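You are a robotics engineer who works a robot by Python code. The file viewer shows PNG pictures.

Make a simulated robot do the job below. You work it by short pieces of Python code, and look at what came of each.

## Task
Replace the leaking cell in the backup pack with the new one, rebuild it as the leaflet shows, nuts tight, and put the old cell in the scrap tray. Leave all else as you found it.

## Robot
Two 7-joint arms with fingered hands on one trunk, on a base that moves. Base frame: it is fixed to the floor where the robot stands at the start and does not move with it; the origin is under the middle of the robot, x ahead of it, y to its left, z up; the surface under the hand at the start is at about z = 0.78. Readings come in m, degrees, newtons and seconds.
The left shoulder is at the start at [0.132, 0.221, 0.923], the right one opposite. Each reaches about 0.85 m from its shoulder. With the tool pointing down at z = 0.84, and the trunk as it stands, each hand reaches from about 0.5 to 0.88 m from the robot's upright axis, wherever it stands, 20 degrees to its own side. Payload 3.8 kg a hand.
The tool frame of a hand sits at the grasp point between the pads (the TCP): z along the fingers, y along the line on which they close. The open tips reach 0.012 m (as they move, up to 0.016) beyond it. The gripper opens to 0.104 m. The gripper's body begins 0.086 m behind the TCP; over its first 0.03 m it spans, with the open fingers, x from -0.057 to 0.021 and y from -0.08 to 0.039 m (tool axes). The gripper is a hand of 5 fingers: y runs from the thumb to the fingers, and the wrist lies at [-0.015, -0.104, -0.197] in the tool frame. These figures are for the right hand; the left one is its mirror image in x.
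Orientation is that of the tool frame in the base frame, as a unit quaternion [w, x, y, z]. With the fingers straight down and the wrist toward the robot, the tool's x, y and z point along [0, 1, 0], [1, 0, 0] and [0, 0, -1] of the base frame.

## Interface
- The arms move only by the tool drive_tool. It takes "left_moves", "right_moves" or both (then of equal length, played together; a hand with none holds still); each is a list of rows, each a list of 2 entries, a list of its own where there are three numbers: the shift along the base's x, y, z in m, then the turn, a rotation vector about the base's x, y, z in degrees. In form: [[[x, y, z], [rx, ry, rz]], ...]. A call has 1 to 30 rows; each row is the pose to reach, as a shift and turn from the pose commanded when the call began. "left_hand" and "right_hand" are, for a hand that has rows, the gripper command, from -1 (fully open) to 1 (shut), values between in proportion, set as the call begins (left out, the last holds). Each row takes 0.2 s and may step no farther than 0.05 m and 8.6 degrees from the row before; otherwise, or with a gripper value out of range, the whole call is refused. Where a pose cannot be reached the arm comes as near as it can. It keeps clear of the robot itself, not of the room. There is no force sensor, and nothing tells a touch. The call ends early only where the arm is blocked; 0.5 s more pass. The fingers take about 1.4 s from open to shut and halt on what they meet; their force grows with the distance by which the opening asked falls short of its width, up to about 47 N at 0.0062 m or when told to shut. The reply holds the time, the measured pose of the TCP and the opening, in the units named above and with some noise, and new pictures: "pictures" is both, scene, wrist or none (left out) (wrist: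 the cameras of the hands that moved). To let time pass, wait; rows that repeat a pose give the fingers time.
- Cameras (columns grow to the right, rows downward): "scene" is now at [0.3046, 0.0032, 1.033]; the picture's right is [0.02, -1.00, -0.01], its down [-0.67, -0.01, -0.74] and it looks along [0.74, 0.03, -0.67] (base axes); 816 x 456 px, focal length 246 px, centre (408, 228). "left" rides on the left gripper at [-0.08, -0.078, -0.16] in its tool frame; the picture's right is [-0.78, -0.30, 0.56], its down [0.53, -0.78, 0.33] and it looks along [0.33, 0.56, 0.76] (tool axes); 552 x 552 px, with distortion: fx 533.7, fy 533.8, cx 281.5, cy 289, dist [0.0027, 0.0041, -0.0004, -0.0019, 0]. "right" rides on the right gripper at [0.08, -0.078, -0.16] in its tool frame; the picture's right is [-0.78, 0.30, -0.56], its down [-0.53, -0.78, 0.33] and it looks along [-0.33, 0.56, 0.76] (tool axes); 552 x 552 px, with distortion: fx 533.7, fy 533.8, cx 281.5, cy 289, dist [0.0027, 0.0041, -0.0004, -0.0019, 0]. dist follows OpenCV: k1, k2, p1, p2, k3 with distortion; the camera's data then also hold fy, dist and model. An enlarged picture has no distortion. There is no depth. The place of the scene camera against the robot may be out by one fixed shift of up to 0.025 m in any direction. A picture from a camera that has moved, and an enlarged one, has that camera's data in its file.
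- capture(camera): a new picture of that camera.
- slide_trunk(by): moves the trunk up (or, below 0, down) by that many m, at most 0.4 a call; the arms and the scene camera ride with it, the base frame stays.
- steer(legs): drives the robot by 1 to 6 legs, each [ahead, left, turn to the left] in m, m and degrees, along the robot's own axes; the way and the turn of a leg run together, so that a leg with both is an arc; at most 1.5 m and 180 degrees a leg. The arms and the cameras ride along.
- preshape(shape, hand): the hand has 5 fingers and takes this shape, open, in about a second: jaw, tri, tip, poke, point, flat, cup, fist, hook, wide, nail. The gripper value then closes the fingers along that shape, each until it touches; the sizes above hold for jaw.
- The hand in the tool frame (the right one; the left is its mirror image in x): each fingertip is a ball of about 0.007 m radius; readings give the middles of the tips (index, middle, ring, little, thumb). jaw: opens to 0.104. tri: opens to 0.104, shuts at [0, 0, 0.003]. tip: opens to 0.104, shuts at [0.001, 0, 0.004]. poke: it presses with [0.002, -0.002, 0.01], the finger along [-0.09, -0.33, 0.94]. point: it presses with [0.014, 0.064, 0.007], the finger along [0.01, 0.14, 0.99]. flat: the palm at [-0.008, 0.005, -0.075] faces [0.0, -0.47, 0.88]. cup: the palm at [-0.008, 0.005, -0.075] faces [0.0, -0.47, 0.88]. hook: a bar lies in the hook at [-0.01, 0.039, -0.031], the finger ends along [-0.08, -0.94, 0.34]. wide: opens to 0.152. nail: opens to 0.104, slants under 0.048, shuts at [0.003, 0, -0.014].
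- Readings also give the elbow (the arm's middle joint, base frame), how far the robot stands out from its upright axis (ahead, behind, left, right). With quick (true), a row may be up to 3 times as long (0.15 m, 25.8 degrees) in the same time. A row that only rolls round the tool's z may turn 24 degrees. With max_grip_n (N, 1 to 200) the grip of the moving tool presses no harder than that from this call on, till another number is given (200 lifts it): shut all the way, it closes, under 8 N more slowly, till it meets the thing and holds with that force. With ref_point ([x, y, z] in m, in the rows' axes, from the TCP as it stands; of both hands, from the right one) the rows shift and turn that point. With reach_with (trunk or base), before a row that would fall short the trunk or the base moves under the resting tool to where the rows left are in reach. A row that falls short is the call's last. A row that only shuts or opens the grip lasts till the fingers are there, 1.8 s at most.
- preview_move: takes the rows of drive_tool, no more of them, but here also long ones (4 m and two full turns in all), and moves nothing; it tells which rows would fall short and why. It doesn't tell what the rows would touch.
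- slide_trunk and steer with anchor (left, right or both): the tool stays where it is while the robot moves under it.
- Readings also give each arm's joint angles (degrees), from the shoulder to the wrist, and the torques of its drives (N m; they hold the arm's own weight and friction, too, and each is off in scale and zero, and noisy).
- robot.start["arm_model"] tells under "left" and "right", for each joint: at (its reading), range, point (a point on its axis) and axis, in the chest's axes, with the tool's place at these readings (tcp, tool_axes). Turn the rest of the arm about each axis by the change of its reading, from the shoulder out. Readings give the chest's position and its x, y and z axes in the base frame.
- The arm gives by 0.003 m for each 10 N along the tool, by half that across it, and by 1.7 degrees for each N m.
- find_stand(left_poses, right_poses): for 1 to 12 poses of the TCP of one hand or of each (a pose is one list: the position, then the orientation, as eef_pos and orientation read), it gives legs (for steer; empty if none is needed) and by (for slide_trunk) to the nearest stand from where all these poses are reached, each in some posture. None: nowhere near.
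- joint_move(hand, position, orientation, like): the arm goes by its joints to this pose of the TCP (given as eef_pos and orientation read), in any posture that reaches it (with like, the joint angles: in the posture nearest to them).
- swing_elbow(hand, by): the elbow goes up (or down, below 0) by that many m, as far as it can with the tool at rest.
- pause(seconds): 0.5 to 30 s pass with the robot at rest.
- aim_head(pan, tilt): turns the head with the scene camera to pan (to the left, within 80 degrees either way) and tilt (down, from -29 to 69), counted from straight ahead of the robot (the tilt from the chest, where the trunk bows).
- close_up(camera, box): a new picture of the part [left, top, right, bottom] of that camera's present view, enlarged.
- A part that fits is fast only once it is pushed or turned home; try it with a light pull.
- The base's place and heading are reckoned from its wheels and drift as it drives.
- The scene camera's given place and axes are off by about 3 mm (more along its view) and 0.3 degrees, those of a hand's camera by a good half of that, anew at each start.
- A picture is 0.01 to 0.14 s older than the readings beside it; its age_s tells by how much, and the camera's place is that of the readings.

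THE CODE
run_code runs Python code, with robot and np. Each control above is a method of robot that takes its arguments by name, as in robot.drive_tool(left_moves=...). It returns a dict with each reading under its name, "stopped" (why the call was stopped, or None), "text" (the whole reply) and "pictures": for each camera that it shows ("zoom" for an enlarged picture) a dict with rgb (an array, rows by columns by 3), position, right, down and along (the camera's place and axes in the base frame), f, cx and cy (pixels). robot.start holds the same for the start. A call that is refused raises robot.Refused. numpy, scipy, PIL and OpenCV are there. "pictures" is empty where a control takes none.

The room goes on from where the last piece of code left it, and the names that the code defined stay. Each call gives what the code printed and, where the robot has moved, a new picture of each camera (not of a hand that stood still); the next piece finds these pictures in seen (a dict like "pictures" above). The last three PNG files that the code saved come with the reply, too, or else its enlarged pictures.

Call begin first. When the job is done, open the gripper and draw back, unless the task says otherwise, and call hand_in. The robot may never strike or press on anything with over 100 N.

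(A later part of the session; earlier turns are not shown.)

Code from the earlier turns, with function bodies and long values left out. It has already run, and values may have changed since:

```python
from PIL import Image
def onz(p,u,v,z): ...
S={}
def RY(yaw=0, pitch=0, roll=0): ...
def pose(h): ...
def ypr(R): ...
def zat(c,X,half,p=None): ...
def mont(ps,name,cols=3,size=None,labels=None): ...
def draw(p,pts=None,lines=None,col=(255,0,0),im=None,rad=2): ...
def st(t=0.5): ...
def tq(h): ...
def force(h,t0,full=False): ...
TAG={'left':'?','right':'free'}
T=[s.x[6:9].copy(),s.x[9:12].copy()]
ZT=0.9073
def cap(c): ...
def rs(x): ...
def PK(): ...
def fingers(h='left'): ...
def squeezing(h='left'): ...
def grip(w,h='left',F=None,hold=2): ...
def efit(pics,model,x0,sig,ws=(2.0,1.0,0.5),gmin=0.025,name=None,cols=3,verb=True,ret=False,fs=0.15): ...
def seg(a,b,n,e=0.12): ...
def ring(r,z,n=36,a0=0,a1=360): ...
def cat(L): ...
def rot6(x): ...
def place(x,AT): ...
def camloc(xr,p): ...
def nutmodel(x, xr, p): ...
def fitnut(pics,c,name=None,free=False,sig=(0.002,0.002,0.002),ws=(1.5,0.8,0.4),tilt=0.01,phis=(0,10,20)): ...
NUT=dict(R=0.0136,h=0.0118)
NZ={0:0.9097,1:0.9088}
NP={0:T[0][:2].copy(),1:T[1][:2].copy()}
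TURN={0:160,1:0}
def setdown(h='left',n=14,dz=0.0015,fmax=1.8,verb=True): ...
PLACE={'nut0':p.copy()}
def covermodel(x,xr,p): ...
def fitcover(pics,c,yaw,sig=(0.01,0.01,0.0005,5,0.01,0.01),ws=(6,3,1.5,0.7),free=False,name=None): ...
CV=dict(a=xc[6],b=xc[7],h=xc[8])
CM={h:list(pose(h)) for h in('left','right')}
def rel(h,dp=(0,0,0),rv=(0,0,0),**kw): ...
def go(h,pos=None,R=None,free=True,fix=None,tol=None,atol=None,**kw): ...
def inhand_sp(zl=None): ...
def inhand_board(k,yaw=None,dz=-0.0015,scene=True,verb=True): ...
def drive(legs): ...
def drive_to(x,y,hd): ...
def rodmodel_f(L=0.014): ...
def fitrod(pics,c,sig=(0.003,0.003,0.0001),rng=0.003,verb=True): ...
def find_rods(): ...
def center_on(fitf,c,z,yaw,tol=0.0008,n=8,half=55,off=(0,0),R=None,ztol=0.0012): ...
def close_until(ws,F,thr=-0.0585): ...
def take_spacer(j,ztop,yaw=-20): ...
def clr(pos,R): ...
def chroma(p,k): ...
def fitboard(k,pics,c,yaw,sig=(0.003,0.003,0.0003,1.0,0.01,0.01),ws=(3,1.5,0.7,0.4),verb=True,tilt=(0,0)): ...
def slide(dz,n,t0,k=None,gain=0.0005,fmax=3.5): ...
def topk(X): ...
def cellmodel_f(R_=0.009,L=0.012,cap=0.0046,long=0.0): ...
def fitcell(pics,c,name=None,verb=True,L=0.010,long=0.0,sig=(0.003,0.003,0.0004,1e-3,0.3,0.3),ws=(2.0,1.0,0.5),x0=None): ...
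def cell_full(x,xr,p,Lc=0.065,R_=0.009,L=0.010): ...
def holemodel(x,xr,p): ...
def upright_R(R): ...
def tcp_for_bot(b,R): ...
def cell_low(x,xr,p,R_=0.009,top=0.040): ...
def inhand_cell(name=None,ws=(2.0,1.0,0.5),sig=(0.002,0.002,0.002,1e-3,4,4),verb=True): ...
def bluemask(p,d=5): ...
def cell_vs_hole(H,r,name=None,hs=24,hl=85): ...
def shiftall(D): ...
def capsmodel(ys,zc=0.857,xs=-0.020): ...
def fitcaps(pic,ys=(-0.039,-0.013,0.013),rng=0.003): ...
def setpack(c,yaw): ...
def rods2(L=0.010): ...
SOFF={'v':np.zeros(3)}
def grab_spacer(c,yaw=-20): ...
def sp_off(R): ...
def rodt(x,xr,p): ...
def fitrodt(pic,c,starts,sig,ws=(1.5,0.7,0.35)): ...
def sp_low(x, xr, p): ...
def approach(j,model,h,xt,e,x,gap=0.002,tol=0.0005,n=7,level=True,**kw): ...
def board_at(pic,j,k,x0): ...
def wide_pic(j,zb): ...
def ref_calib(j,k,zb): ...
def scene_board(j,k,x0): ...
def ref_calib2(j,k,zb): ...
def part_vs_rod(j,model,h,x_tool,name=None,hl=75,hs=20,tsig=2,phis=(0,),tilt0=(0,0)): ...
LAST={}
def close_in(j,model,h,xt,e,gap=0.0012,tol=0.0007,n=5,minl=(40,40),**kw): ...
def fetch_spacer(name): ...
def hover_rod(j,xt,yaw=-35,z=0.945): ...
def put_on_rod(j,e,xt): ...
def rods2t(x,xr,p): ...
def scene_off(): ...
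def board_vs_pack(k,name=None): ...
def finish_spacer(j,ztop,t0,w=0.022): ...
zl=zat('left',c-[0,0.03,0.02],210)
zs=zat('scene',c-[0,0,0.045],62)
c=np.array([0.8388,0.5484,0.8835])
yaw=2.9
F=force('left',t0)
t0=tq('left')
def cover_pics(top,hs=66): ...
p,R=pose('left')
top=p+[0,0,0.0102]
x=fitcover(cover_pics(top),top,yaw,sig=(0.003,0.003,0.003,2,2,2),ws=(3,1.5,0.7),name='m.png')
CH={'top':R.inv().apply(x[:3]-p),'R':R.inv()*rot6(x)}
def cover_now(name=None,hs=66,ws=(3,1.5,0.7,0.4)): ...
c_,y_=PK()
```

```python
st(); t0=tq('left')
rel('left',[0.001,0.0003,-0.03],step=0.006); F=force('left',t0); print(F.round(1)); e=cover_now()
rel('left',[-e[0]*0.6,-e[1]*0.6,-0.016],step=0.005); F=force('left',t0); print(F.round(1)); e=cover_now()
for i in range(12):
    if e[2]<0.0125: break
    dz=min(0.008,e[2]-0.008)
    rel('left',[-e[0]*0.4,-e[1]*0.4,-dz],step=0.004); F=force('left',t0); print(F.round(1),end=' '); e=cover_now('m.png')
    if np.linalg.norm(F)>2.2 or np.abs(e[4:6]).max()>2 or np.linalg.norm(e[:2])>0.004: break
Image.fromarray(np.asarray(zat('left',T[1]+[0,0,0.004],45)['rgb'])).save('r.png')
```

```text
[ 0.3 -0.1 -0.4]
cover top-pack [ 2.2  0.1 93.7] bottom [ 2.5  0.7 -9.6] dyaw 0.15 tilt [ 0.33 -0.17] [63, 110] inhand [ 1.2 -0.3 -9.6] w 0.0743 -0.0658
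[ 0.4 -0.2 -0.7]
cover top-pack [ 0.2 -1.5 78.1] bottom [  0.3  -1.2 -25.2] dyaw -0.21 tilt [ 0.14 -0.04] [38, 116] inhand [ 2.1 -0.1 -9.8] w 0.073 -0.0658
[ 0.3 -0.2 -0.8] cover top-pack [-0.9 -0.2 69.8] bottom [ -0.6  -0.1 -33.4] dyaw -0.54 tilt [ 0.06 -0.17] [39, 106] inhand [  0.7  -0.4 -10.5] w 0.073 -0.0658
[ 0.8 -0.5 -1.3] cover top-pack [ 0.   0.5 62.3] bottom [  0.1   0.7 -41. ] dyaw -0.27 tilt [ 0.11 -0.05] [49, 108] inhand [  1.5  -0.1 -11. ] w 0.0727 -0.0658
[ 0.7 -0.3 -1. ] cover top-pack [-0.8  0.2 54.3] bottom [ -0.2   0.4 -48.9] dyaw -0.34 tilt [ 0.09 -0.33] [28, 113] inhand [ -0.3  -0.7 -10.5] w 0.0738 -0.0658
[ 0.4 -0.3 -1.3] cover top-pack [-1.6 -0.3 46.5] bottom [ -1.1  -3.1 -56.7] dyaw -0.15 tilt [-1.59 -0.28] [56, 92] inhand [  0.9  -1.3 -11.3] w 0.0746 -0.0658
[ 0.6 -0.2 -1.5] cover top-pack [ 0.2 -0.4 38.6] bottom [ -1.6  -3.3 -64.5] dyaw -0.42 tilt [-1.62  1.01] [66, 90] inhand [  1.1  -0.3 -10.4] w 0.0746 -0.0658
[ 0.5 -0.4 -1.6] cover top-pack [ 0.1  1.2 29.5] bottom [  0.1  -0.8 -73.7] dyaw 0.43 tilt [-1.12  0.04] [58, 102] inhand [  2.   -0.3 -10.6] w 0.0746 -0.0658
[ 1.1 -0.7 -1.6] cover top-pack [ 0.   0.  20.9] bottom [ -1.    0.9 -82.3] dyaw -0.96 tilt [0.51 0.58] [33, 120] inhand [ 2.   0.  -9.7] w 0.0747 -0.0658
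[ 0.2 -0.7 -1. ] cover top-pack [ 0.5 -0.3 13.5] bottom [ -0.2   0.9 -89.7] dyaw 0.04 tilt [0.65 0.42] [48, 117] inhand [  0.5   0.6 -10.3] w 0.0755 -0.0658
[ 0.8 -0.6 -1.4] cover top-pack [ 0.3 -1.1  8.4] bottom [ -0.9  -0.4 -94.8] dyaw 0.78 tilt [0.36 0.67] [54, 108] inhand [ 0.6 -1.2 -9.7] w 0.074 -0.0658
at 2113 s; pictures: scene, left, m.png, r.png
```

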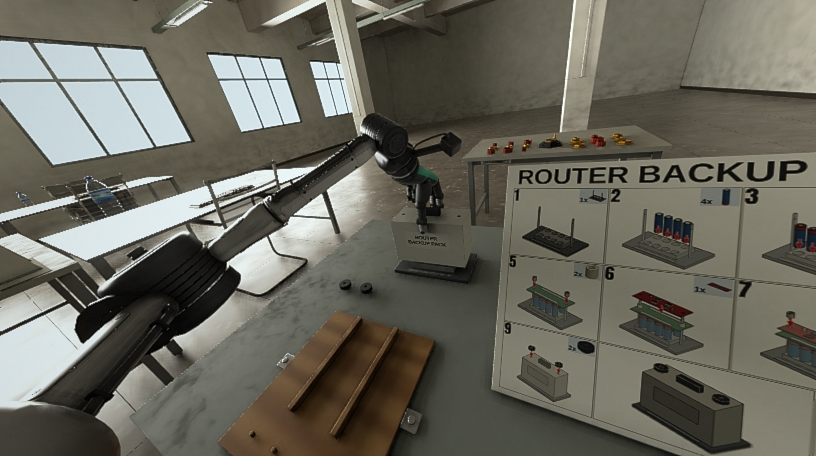

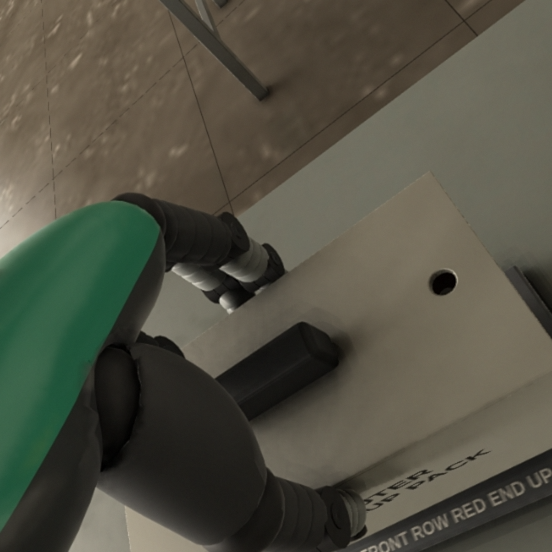

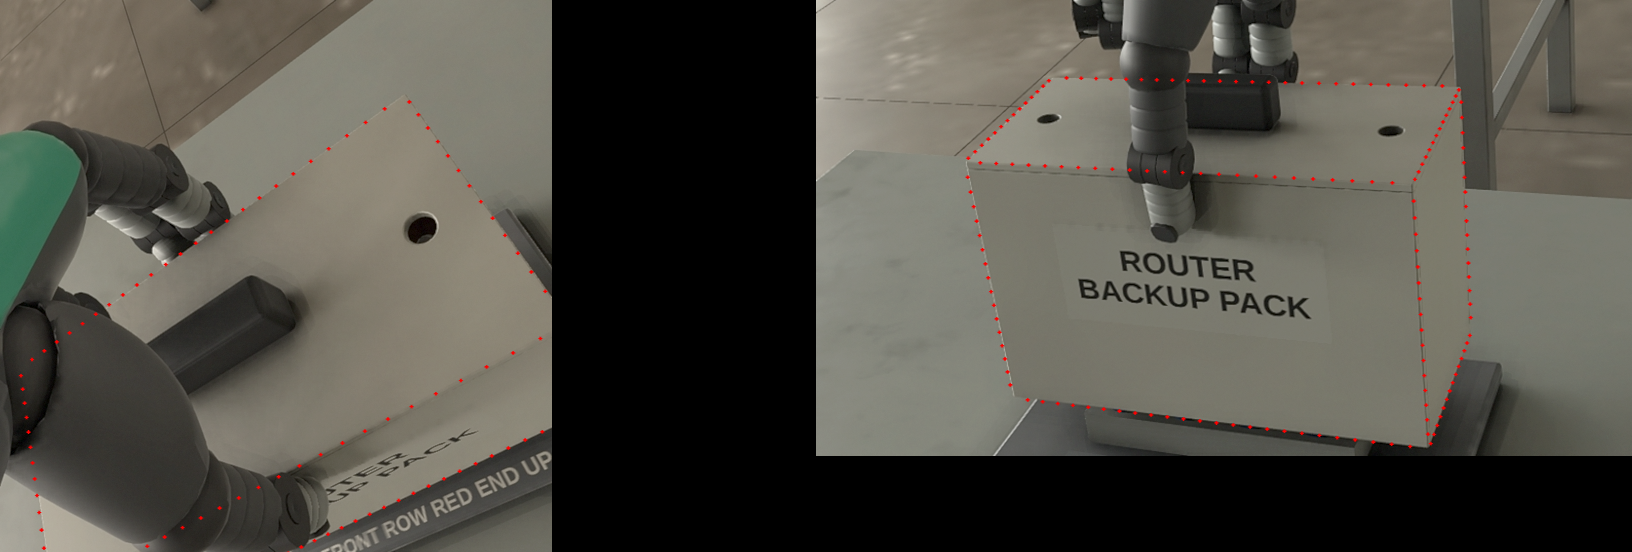

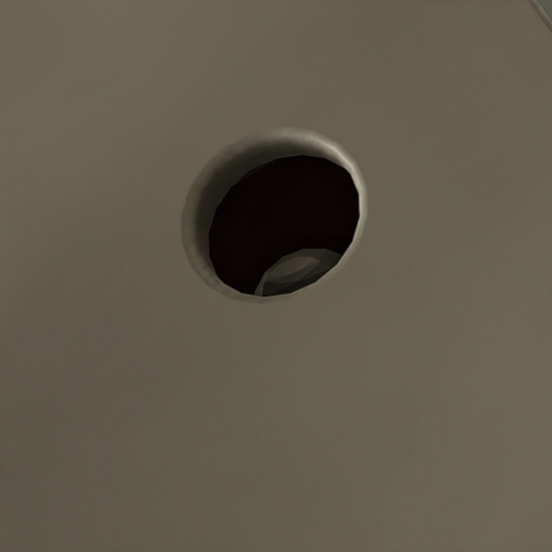

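```python
zh=zat('left',T[1]+[0,0,0.004],45); zt=ZT+e[2]
h=onz(zh,275,216,zt); t=onz(zh,306,276,ZT); print('hole-tip',((h-t)*1000).round(1))
st(); t0=tq('left')
rel('left',[-(h-t)[0]*0.6,-(h-t)[1]*0.6,-0.004],rv=[0,0,-0.2],step=0.004,hold=1); print(force('left',t0).round(1)); e=cover_now()
zh=zat('left',T[1]+[0,0,0.002],45); Image.fromarray(np.asarray(zh['rgb'])).save('r.png')
```

```text
hole-tip [-0.3 -1.1  8.4]
[-0.4 -0.   0.2]
cover top-pack [ 0.9 -0.3  3.4] bottom [  0.5   0.8 -99.8] dyaw 0.76 tilt [0.57 0.21] [36, 123] inhand [ 1.3  0.7 -9.6] w 0.074 -0.0658
at 2115 s; pictures: scene, left, r.png
```

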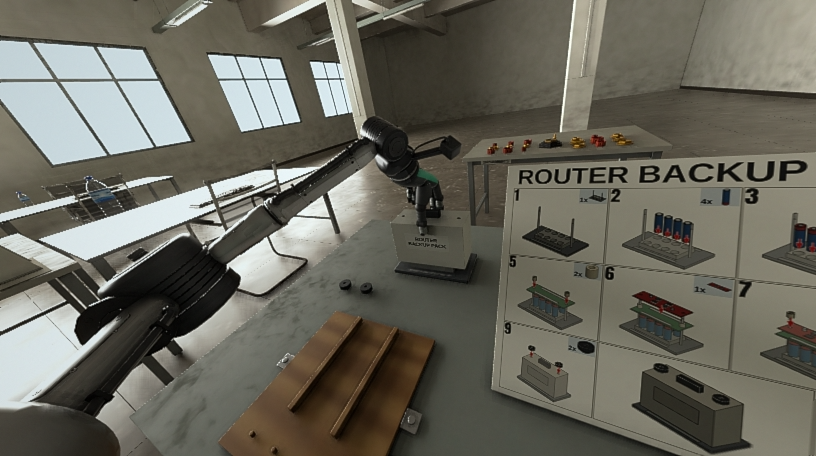

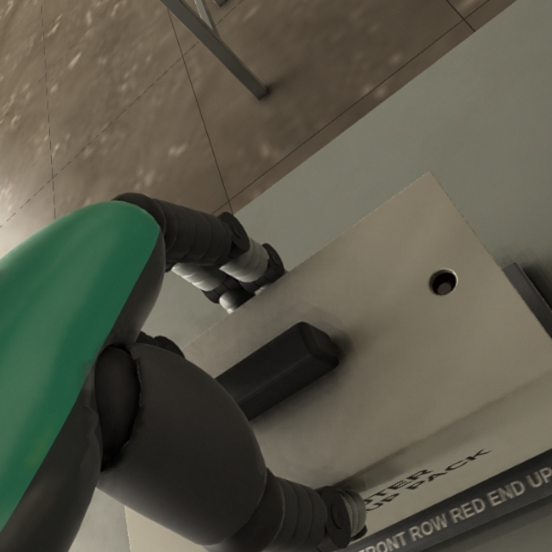

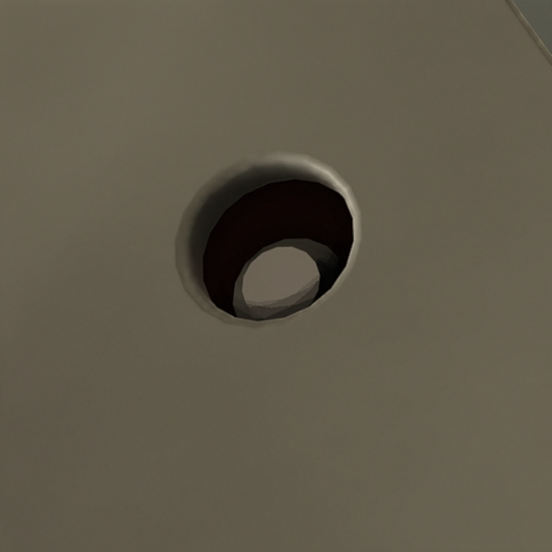

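```python
h=onz(zh,269,238,ZT+e[2]); t=onz(zh,282,279,ZT); print('hole-tip',((h-t)*1000).round(1))
rel('left',[-0.0002,0.0003,-0.001],rv=[0,0,-0.5],hold=1); print(force('left',t0).round(1))
for i in range(4):
    rel('left',[0,0,-0.002],step=0.004,hold=1); F=force('left',t0); print(F.round(1),end=' '); e=cover_now()
    if np.linalg.norm(F)>2.0 or np.abs(e[4:6]).max()>2: break
mont([zat('left',T[1],60),zat('scene',PK()[0],46)],'m.png',cols=2)
```

```text
hole-tip [ 0.7 -0.8  3.4]
[-0.1  0.1  0. ]
[-0.1 -0.3 -0. ] cover top-pack [-0.5  1.2  1.2] bottom [  -1.3   -0.2 -102. ] dyaw -0.76 tilt [-0.81  0.44] [68, 115] inhand [ 0.9 -0.6 -9.6] w 0.075 -0.0658
[-0.1 -0.  -0.2] cover top-pack [ 1.8  1.3 -1.9] bottom [   1.1    0.9 -105.1] dyaw -0.27 tilt [-0.26  0.41] [37, 136] inhand [ 1.2  2.  -9.7] w 0.0732 -0.0658
[-0.2  0.1 -0.2] cover top-pack [-0.2  0.5 -3.4] bottom [  -1.2   -0.  -106.6] dyaw -0.17 tilt [-0.28  0.59] [41, 108] inhand [ 1.7 -0.6 -9. ] w 0.0732 -0.0658
[-0.6 -0.1  0.5] cover top-pack [ 0.9  0.5 -5.7] bottom [   0.4    0.1 -109. ] dyaw -0.55 tilt [-0.24  0.28] [44, 132] inhand [ 1.2  1.8 -9.8] w 0.0724 -0.0658
at 2120 s; pictures: scene, left, m.png
```

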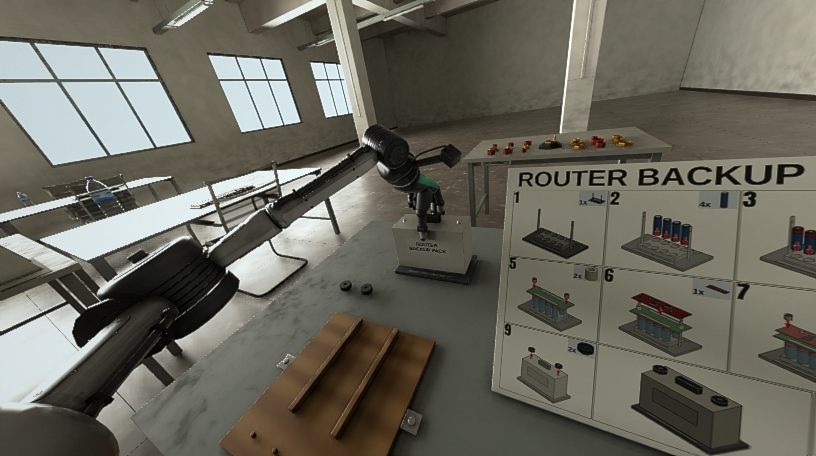

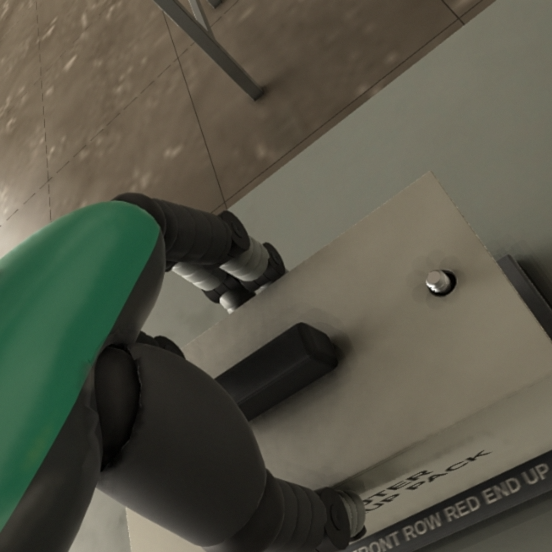

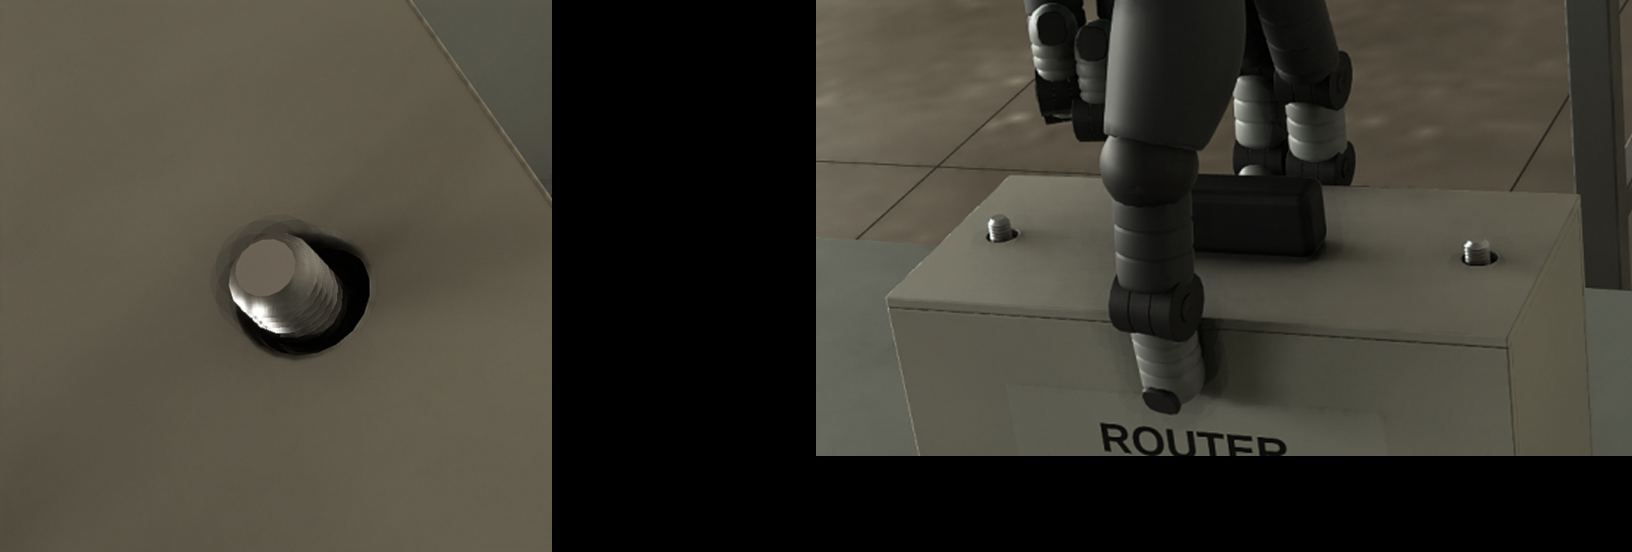

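```python
print(setdown(n=9,dz=0.0016,fmax=2.3)); e=cover_now(); assert e[2]<-0.0125
rel('left',[0,0,0.0008],hold=1); grip(0.090,F=15); grip(0.104,F=15); st(); print(S['left_width'])
rel('left',[0,0,0.03],step=0.006); rel('left',[0,0,0.045],step=0.012)
go('left',[0.83,0.35,0.975],RY(-15),step=0.02); grip(0.074,F=15)
Tb=[t.copy() for t in T]; 
for j in(0,1):
    zl=zat('left',T[j]-[0,0,0.004],46); o=fitrod([zl],T[j]); 
c_,y_=PK(); zs=zat('scene',c_-[0,0,0.055],66); zs['position']=np.array(zs['position'])-SOFF['v']; zl=zat('left',c_-[0,0,0.015],200)
x=fitcover([zl,zs],[c_[0],c_[1],0.8928],y_,sig=(0.003,0.003,0.003,2,1,1),ws=(3,1.5,0.7),name='m.png')
```

```text
[0.8532, 0.3241, 0.8913] [-0.3  0.1 -0. ]
    [0.8526, 0.3242, 0.8912] [-0.6 -0.   0.2]
    [0.8537, 0.3255, 0.888] [ 0.1  0.4 -0.2]
    [0.8526, 0.3238, 0.8862] [ 0.1  0.1 -0.1]
    [0.8534, 0.324, 0.8839] [-0.2 -0.  -0.2]
    [0.8529, 0.3235, 0.8838] [ 0.1 -0.2  0.3]
    [0.8513, 0.3239, 0.8836] [-0.5  0.1  3.3]
True
cover top-pack [ -0.6   0.5 -14.3] bottom [  -1.2    0.3 -117.6] dyaw -0.28 tilt [-0.07  0.33] [55, 105] inhand [ 1.4  0.2 -9.4] w 0.0715 -0.0658
0.0976
rod [0.8486 0.3901 0.9073] [46]
rod [0.8569 0.2596 0.9073] [49]
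fit [ 0.8519  0.3254  0.8926  3.4112  0.0014 -0.1183] inliers [56, 114] of [132, 162]
at 2141 s; pictures: scene, left, m.png
```

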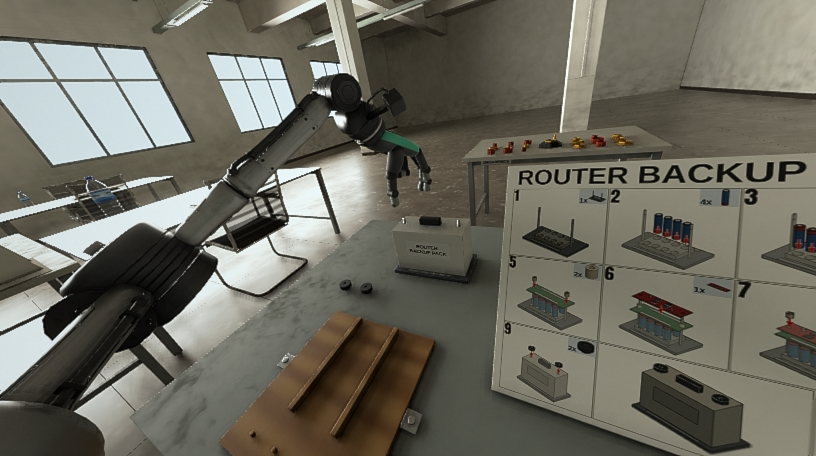

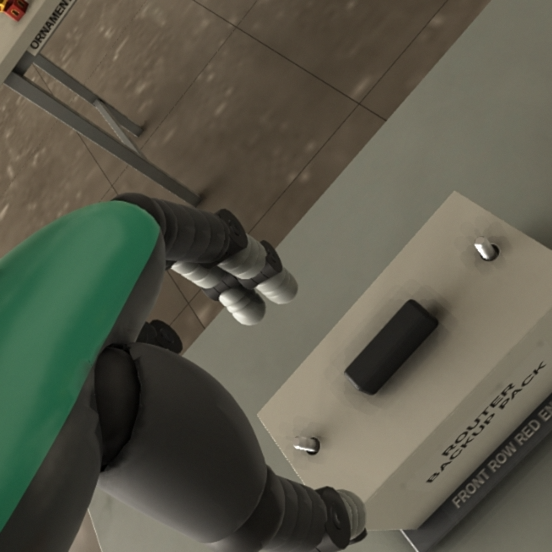

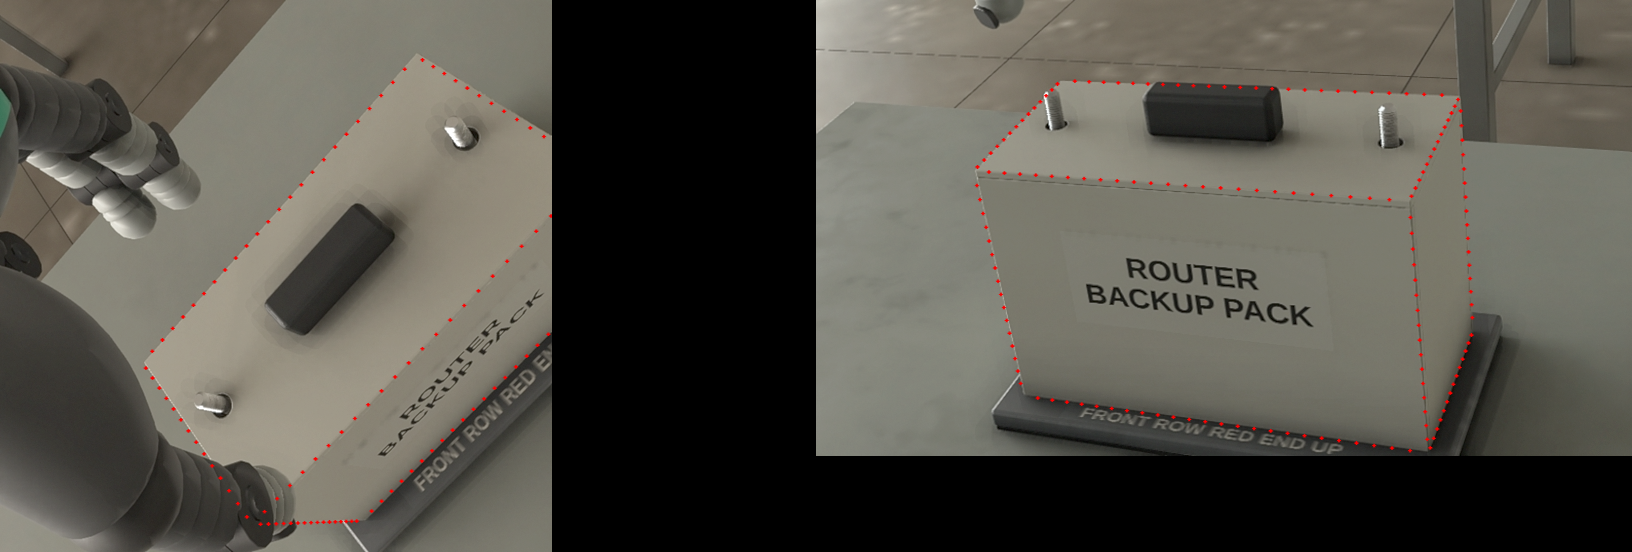

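```python
print(NUT, NP, NZ, TURN)
setpack([0.8523,0.3249],3.55)
c=PLACE['nut0'].copy(); c[2]=0.796
grip(0.042,F=12)
go('left',[c[0]+0.01,c[1],0.96],RY(-20),step=0.025); go('left',[c[0],c[1],0.83],RY(-20),step=0.02)
zl=zat('left',c-[0,0,0.005],75); o=fitnut([zl],c,sig=(0.005,0.005,0.0003),ws=(5,2.5,1.2,0.6,0.4)); 
mont([o[1][0],zat('scene',c,25)],'m.png',cols=2)
```

```text
{'R': 0.0136, 'h': 0.0118} {0: array([0.8503, 0.3859]), 1: array([0.8617, 0.2558])} {0: np.float64(0.9123189391905284), 1: np.float64(0.911965943908334)} {0: 1778, 1: 1958}
nut [0.712  0.4947 0.7961] phi 20.1 tilt [-0. -0.] [] [77]
at 2147 s; pictures: scene, left, m.png
```

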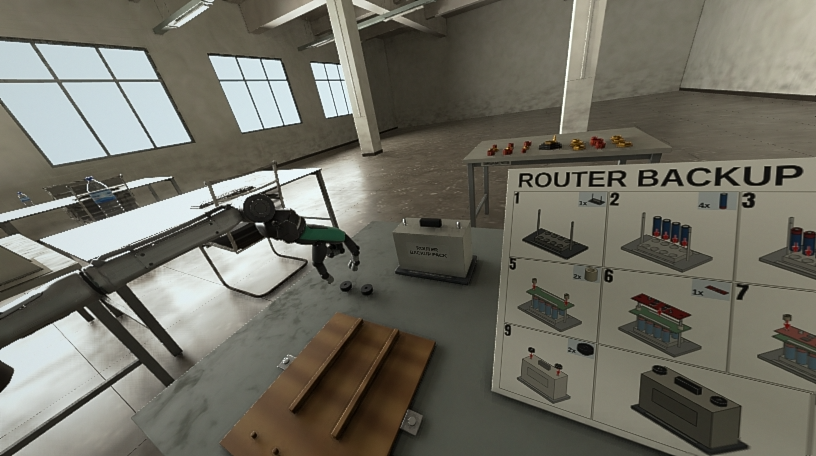

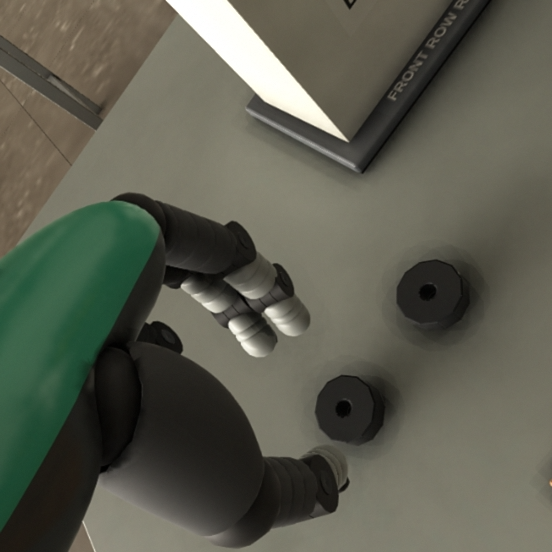

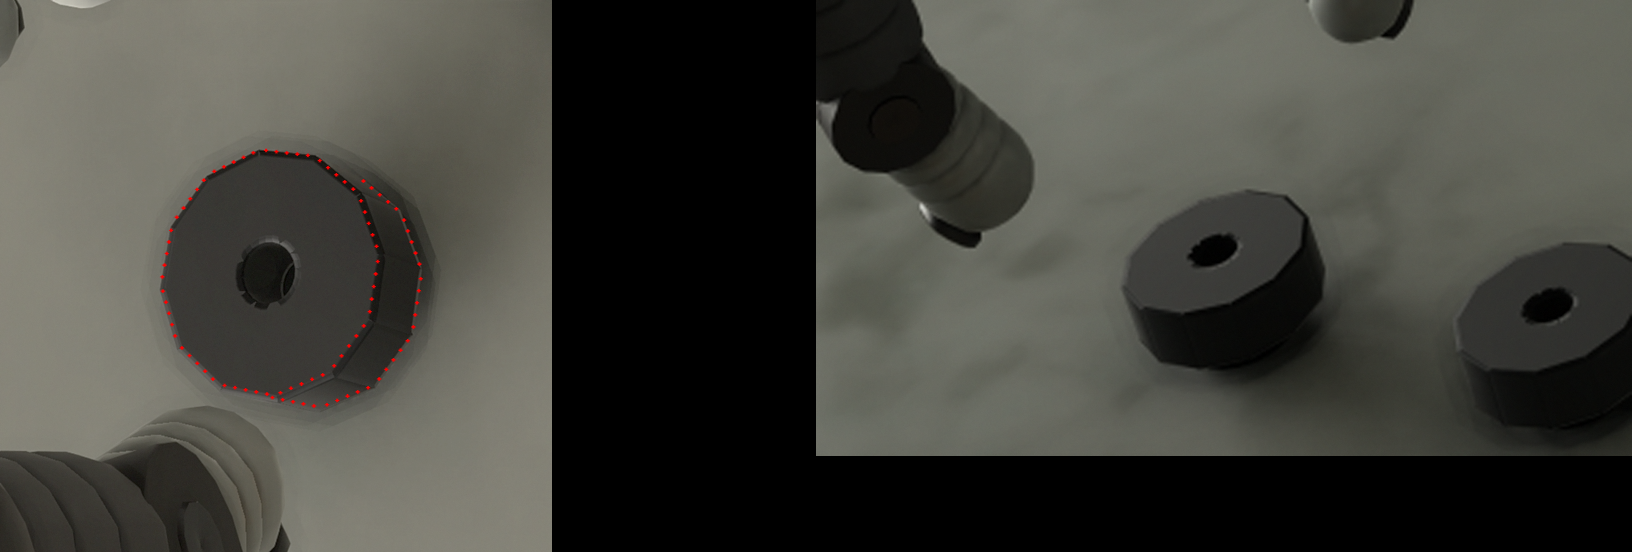

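```python
def fitnut_q(pics,c,verb=False):
    best=None
    for ph in (0,10,20):
        o=efit(pics,nutmodel,list(c)+[ph,0,0],[0.003,0.003,0.0003,20,0.01,0.01],ws=(2.5,1.2,0.6,0.4),verb=False,ret=True)
        if best is None or sum(o[2])>sum(best[2]): best=o
    return best
def inhand_nut(xt=(0,0.001,-0.002)):
    p,R=pose('left'); top=p+R.apply(xt); zl=zat('left',top-[0,0,0.005],80); best=None
    for d in([0,0,0],[0.002,0,0],[-0.002,0,0],[0,0.002,0],[0,-0.002,0]):
      for ph in(0,10,20):
        o=efit([zl],nutmodel,[*(top+d),ph,0,0],[0.002,0.002,0.001,20,4,4],ws=(2,1,0.5),verb=False,ret=True)
        if best is None or o[2][0]>best[2][0]: best=o
    o=best; print('in hand',(R.inv().apply(o[0][:3]-p)*1000).round(1),'phi',(o[0][3]%30).round(1),'tilt',o[0][4:6].round(1),o[2],S['left_width'],squeezing()); return o
def grab_nut(c,yaw=-20):
    c=np.array(c,float); c[2]=0.796
    go('left',[c[0],c[1],0.808],RY(yaw),step=0.008); TAG['left']='?'
    st(); t0=tq('left'); go('left',[c[0],c[1],0.795],RY(yaw),step=0.004,free=False); F=force('left',t0); print('   F',F.round(1)); assert np.linalg.norm(F)<2.5
    c,o=center_on(fitnut_q,c,0.7945,yaw,n=6,half=75); t0=tq('left')
    grip(0.032,hold=1,F=10); ok=close_until((0.026,0.021),10); grip(0.017,F=10); st(); print(ok,force('left',t0).round(1),S['left_width'],fingers(),squeezing())
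    rel('left',[0,0,0.012],step=0.004); st(); return inhand_nut()
o=grab_nut(o[0][:3])
rel('left',[0,0,0.05],step=0.01); st(); o=inhand_nut()
mont([o[1][0],zat('scene',pose('left')[0],22)],'m.png',cols=2)
```

```text
F [ 0.4 -0.1 -0.6]
   e [ 0.2 -0.3  0.4] [76]
   close 0.026 0.0233 [[-0.009, 0.0192, 0.0042], [0.0085, 0.0182, 0.0039], [-0.0007, -0.0194, 0.0029]] -0.0578
   close 0.021 0.022 [[-0.0098, 0.0181, 0.0043], [0.0079, 0.0166, 0.0044], [0.0013, -0.0184, 0.0027]] -0.0626
True [-0.  -0.   0.7] 0.0215 [[-0.0087, 0.0169, 0.0035], [0.0079, 0.0166, 0.0044], [-0.0001, -0.0176, 0.0027]] -0.066
in hand [ 0.3 -0.9 -0.1] phi 20.9 tilt [-1. -0.] [67] 0.0214 -0.066
in hand [ 0.1  0.8 -1.3] phi 20.3 tilt [-1.5 -0.3] [68] 0.0205 -0.066
at 2161 s; pictures: scene, left, m.png
```

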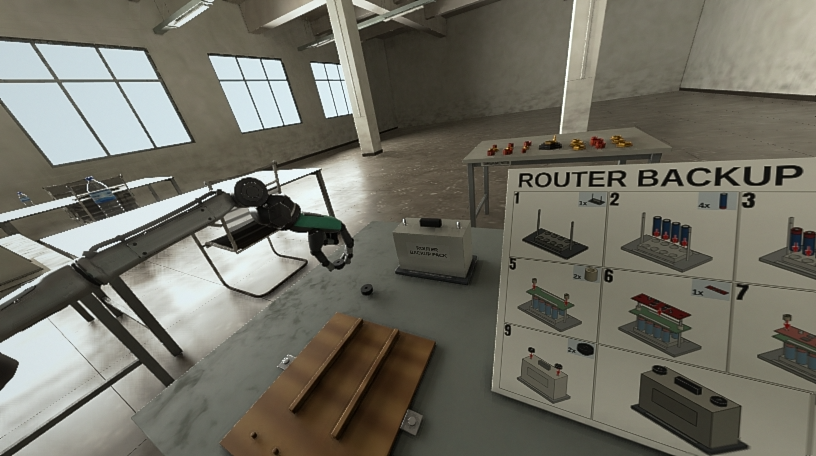

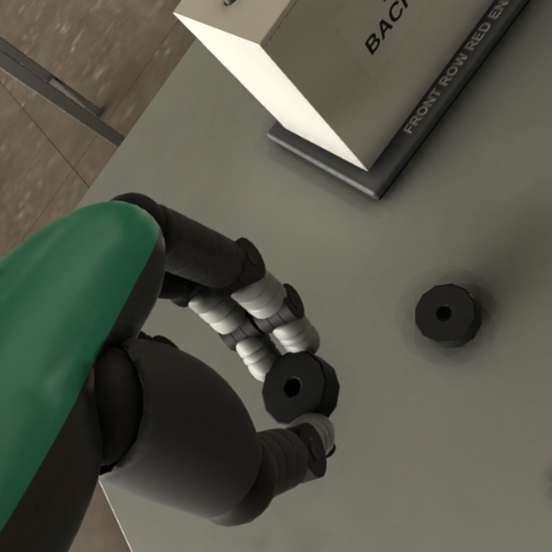

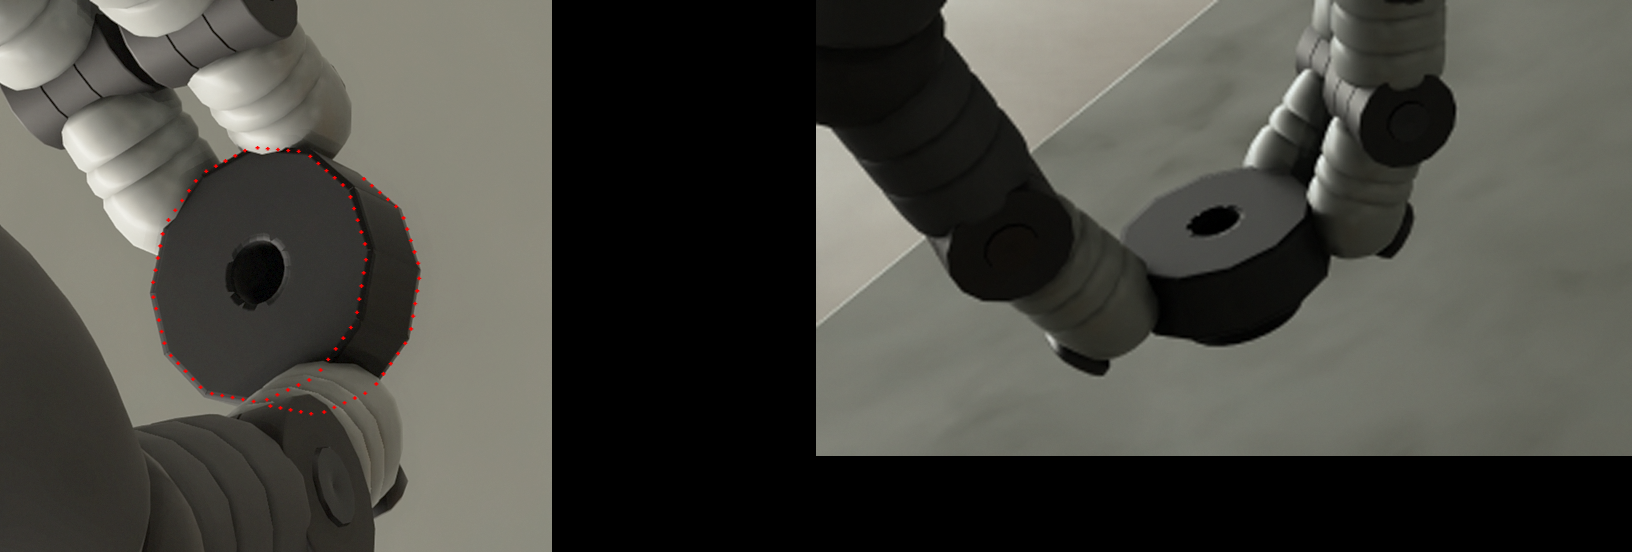

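```python
ZC=0.8928
def covertop(x,xr,p):
    a,b=CV['a'],CV['b']; cs=[(1,1),(1,-1),(-1,-1),(-1,1)]; L=[]
    for k in range(4):
        u=np.array([cs[k][0]*a,cs[k][1]*b,0]); v=np.array([cs[(k+1)%4][0]*a,cs[(k+1)%4][1]*b,0]); L.append(seg(u,v,40 if k%2==0 else 26,0.04))
    return place(x,cat(L))
def cover_at(pic,j,x0):
    best=None
    for d in[(0,0),(0.002,0),(-0.002,0),(0,0.002),(0,-0.002)]:
        o=efit([pic],covertop,[*(x0[:3]+np.r_[d,0]),x0[3],0,0],(0.003,0.003,1e-5,0.4,1e-3,1e-3),ws=(2,1,0.5),gmin=0.012,ret=True,verb=False)
        if best is None or o[2][0]>best[2][0]: best=o
    return best[0][:3]+rot6(best[0]).apply([0,0.065*(1 if j==0 else -1),0]),best
def cover_scene(j,x0):
    zs=zat('scene',np.r_[T[j][:2],ZC],34); best=None
    for d in[(0,0,0),(0,0.0015,0),(0,-0.0015,0),(0,0,0.0015),(0,0,-0.0015)]:
        o=efit([zs],covermodel,[*(x0[:3]+d),x0[3],0,0],(1e-5,0.003,0.003,1e-3,1e-3,1e-3),ws=(1.5,0.8,0.4),gmin=0.012,ret=True,verb=False)
        if best is None or o[2][0]>best[2][0]: best=o
    return best
def rods_(x,xr,p):
    c=camloc(xr,p); a=np.degrees(np.arctan2(c[1],c[0])); Ls=[ring(0.00185,0,10,a+100,a+270)]
    for s in(-90,90):
        v=0.003*np.array([np.cos(np.radians(a+s)),np.sin(np.radians(a+s)),0]); Ls.append(seg(v-[0,0,0.002],v-[0,0,0.0135],16,0))
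    return place(x,cat(Ls))
def cwide(j): return zat('left',np.r_[T[j][:2]*0.8+PK()[0][:2]*0.2,ZC],170)
CREF={}
def cref_calib(j):
    st(); c,yaw=PK(); zl=zat('left',T[j]-[0,0,0.004],50); a=fitrod([zl],T[j],rng=0.002,verb=False); da=a[0][:3]-T[j]
    zw=cwide(j); zw['position']=np.array(zw['position'])-da; h,o=cover_at(zw,j,np.r_[c[:2],ZC,yaw])
    os_=cover_scene(j,np.r_[o[0][:3]+SOFF['v'],o[0][3]]); db=os_[0][:3]-o[0][:3]
    zs=zat('scene',T[j]-[0,0,0.005],14); b=efit([zs],rods_,[*(T[j]+db),0,0,0],(1e-5,0.002,1e-4,1e-3,1e-3,1e-3),ws=(1.2,0.6,0.3),ret=True,verb=False); db2=b[0][:3]-T[j]
    CREF.update(j=j,h=h,x=o[0].copy(),sx=os_[0].copy(),soff=db2,da=da)
    print('calib wrist',(da*1000).round(1),a[2],'hole-rod',((h-T[j])[:2]*1000).round(1),o[0][3].round(2),o[2],'scene cover',(db*1000).round(1),os_[2],'rod',(db2*1000).round(1),b[2])
    return [a[1][0],o[1][0],b[1][0],os_[1][0]]
XN=np.array([0.0002,0.0003,-0.001])
rel('left',[0,0,0.958-CM['left'][0][2]],step=0.012)
hover_rod(0,XN,yaw=-35,z=0.958); o=inhand_nut()
mont(cref_calib(0),'r.png',cols=2)
```

```text
in hand [-0.1 -0.5 -2.6] phi 4.9 tilt [-0.7 -0.5] [66] 0.0202 -0.066
calib wrist [-0.3  0.2  0. ] [50] hole-rod [-0.9 -0.7] 3.7 [76] scene cover [-1.8 -0.8  0.8] [38] rod [-1.8 -1.2  0.9] [41]
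at 2168 s; pictures: scene, left, r.png
```

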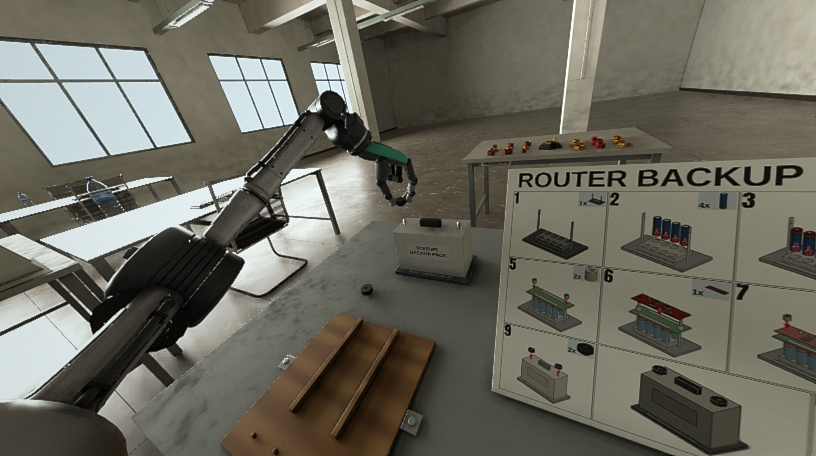

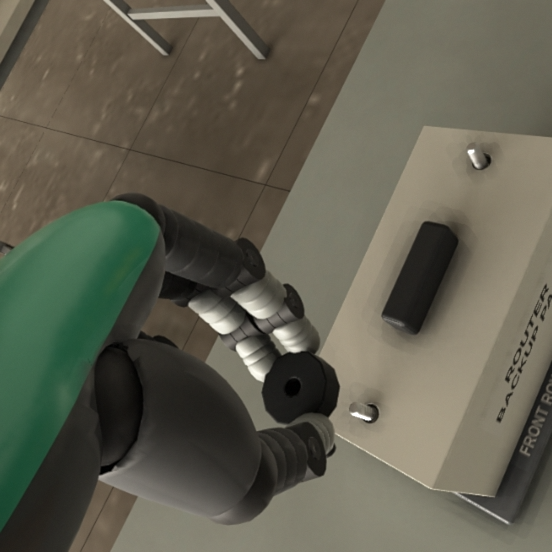

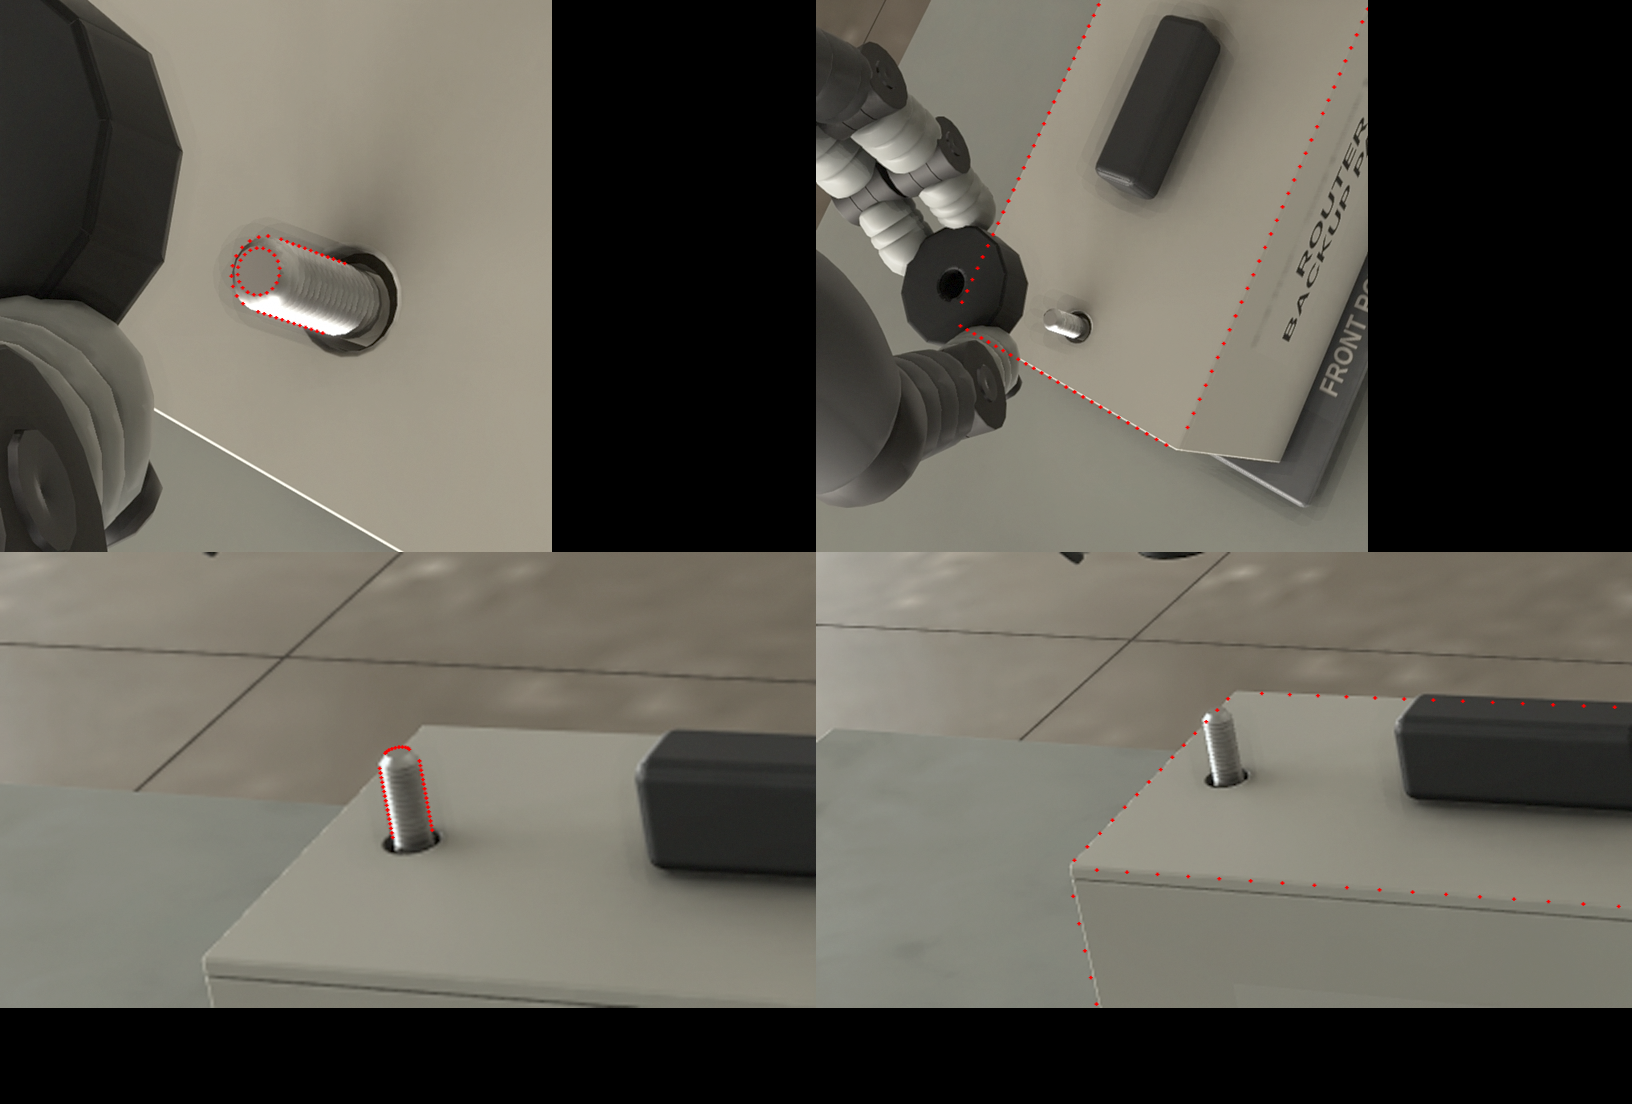

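```python
def nut_vs_rod(j,xt,name=None,hl=85,hs=22,tsig=3):
    st(); p,R=pose('left'); top=p+R.apply(xt); assert CREF['j']==j
    mid=(T[j]+top)/2-[0,0,0.005]
    zl=zat('left',mid,hl); zs=zat('scene',mid,hs); zw=cwide(j)
    x0=CREF['x'].copy(); x0[:3]+=CREF['da']; hh,a=cover_at(zw,j,x0); da=hh-CREF['h']; da[2]=0
    b=cover_scene(j,CREF['sx']); db=CREF['soff']+b[0][:3]-CREF['sx'][:3]
    assert np.linalg.norm(da)<0.006 and np.linalg.norm(db-CREF['soff'])<0.004 and a[2][0]>=30,(da,db,a[2],b[2])
    zl['position']=np.array(zl['position'])-da; zs['position']=np.array(zs['position'])-db
    best=None; ph0=LAST.get('phi_t'); phis=(0,10,20) if ph0 is None else (ph0+ypr(R)[0],)
    for d in [(0,0,0),(0.0015,0,0),(-0.0015,0,0),(0,0.0015,0),(0,-0.0015,0),(0,0,0.0015),(0,0,-0.0015)]:
      for ph in phis:
        o=efit([zl,zs],nutmodel,[*(top-da+d),ph,0,0],[0.003,0.003,0.003,10,tsig,tsig],ws=(1.8,0.9,0.45),ret=True,verb=False)
        if best is None or sum(o[2])>sum(best[2]): best=o
    x=best[0]; ax=rot6(x).apply([0,0,1]); bot=x[:3]-ax*0.016; LAST['inl']=best[2]; LAST['phi_t']=x[3]-ypr(R)[0]
    print('refs',(da*1000).round(1),a[2],(db*1000).round(1),b[2],'| bottom-tip mm',((bot-T[j])*1000).round(1),'tilt',x[4:6].round(1),best[2],'w',S['left_width'],'tcp',S['left_eef_pos'])
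    if name:
        ims=[]
        for z_,im in zip((zl,zs),best[1]):
            A=rods_(np.r_[T[j],0,0,0],np.r_[T[j],0,0,0],z_)[0]; ims.append(draw(z_,A,im=im,col=(0,255,0),rad=1))
        mont(ims,name,cols=2)
    return bot-T[j],x
LAST['phi_t']=None
e,x=nut_vs_rod(0,XN,None,hl=100,hs=34); assert min(LAST['inl'])>=40
rv=np.array([-x[4],-x[5],0])*0.8; b=pose('left')[1].apply(XN)-[0,0,0.016]
rel('left',np.r_[-e[:2]*0.9,-(e[2]-0.006)]-np.cross(np.radians(rv),b),rv=rv,step=0.005,hold=1)
e,x=nut_vs_rod(0,XN,'m.png')
```

```text
refs [ 1.  -0.1  0. ] [77] [-1.8 -1.2  0.9] [38] | bottom-tip mm [-0.8  0.3 36. ] tilt [0.8 0.1] [64, 52] w 0.0202 tcp [0.8471, 0.39, 0.9574]
refs [-0.7 -0.7  0. ] [58] [-1.8 -1.1  0.8] [32] | bottom-tip mm [1.5 0.5 6.4] tilt [0.6 0.1] [64, 54] w 0.0202 tcp [0.8486, 0.3897, 0.9289]
at 2170 s; pictures: scene, left, m.png
```

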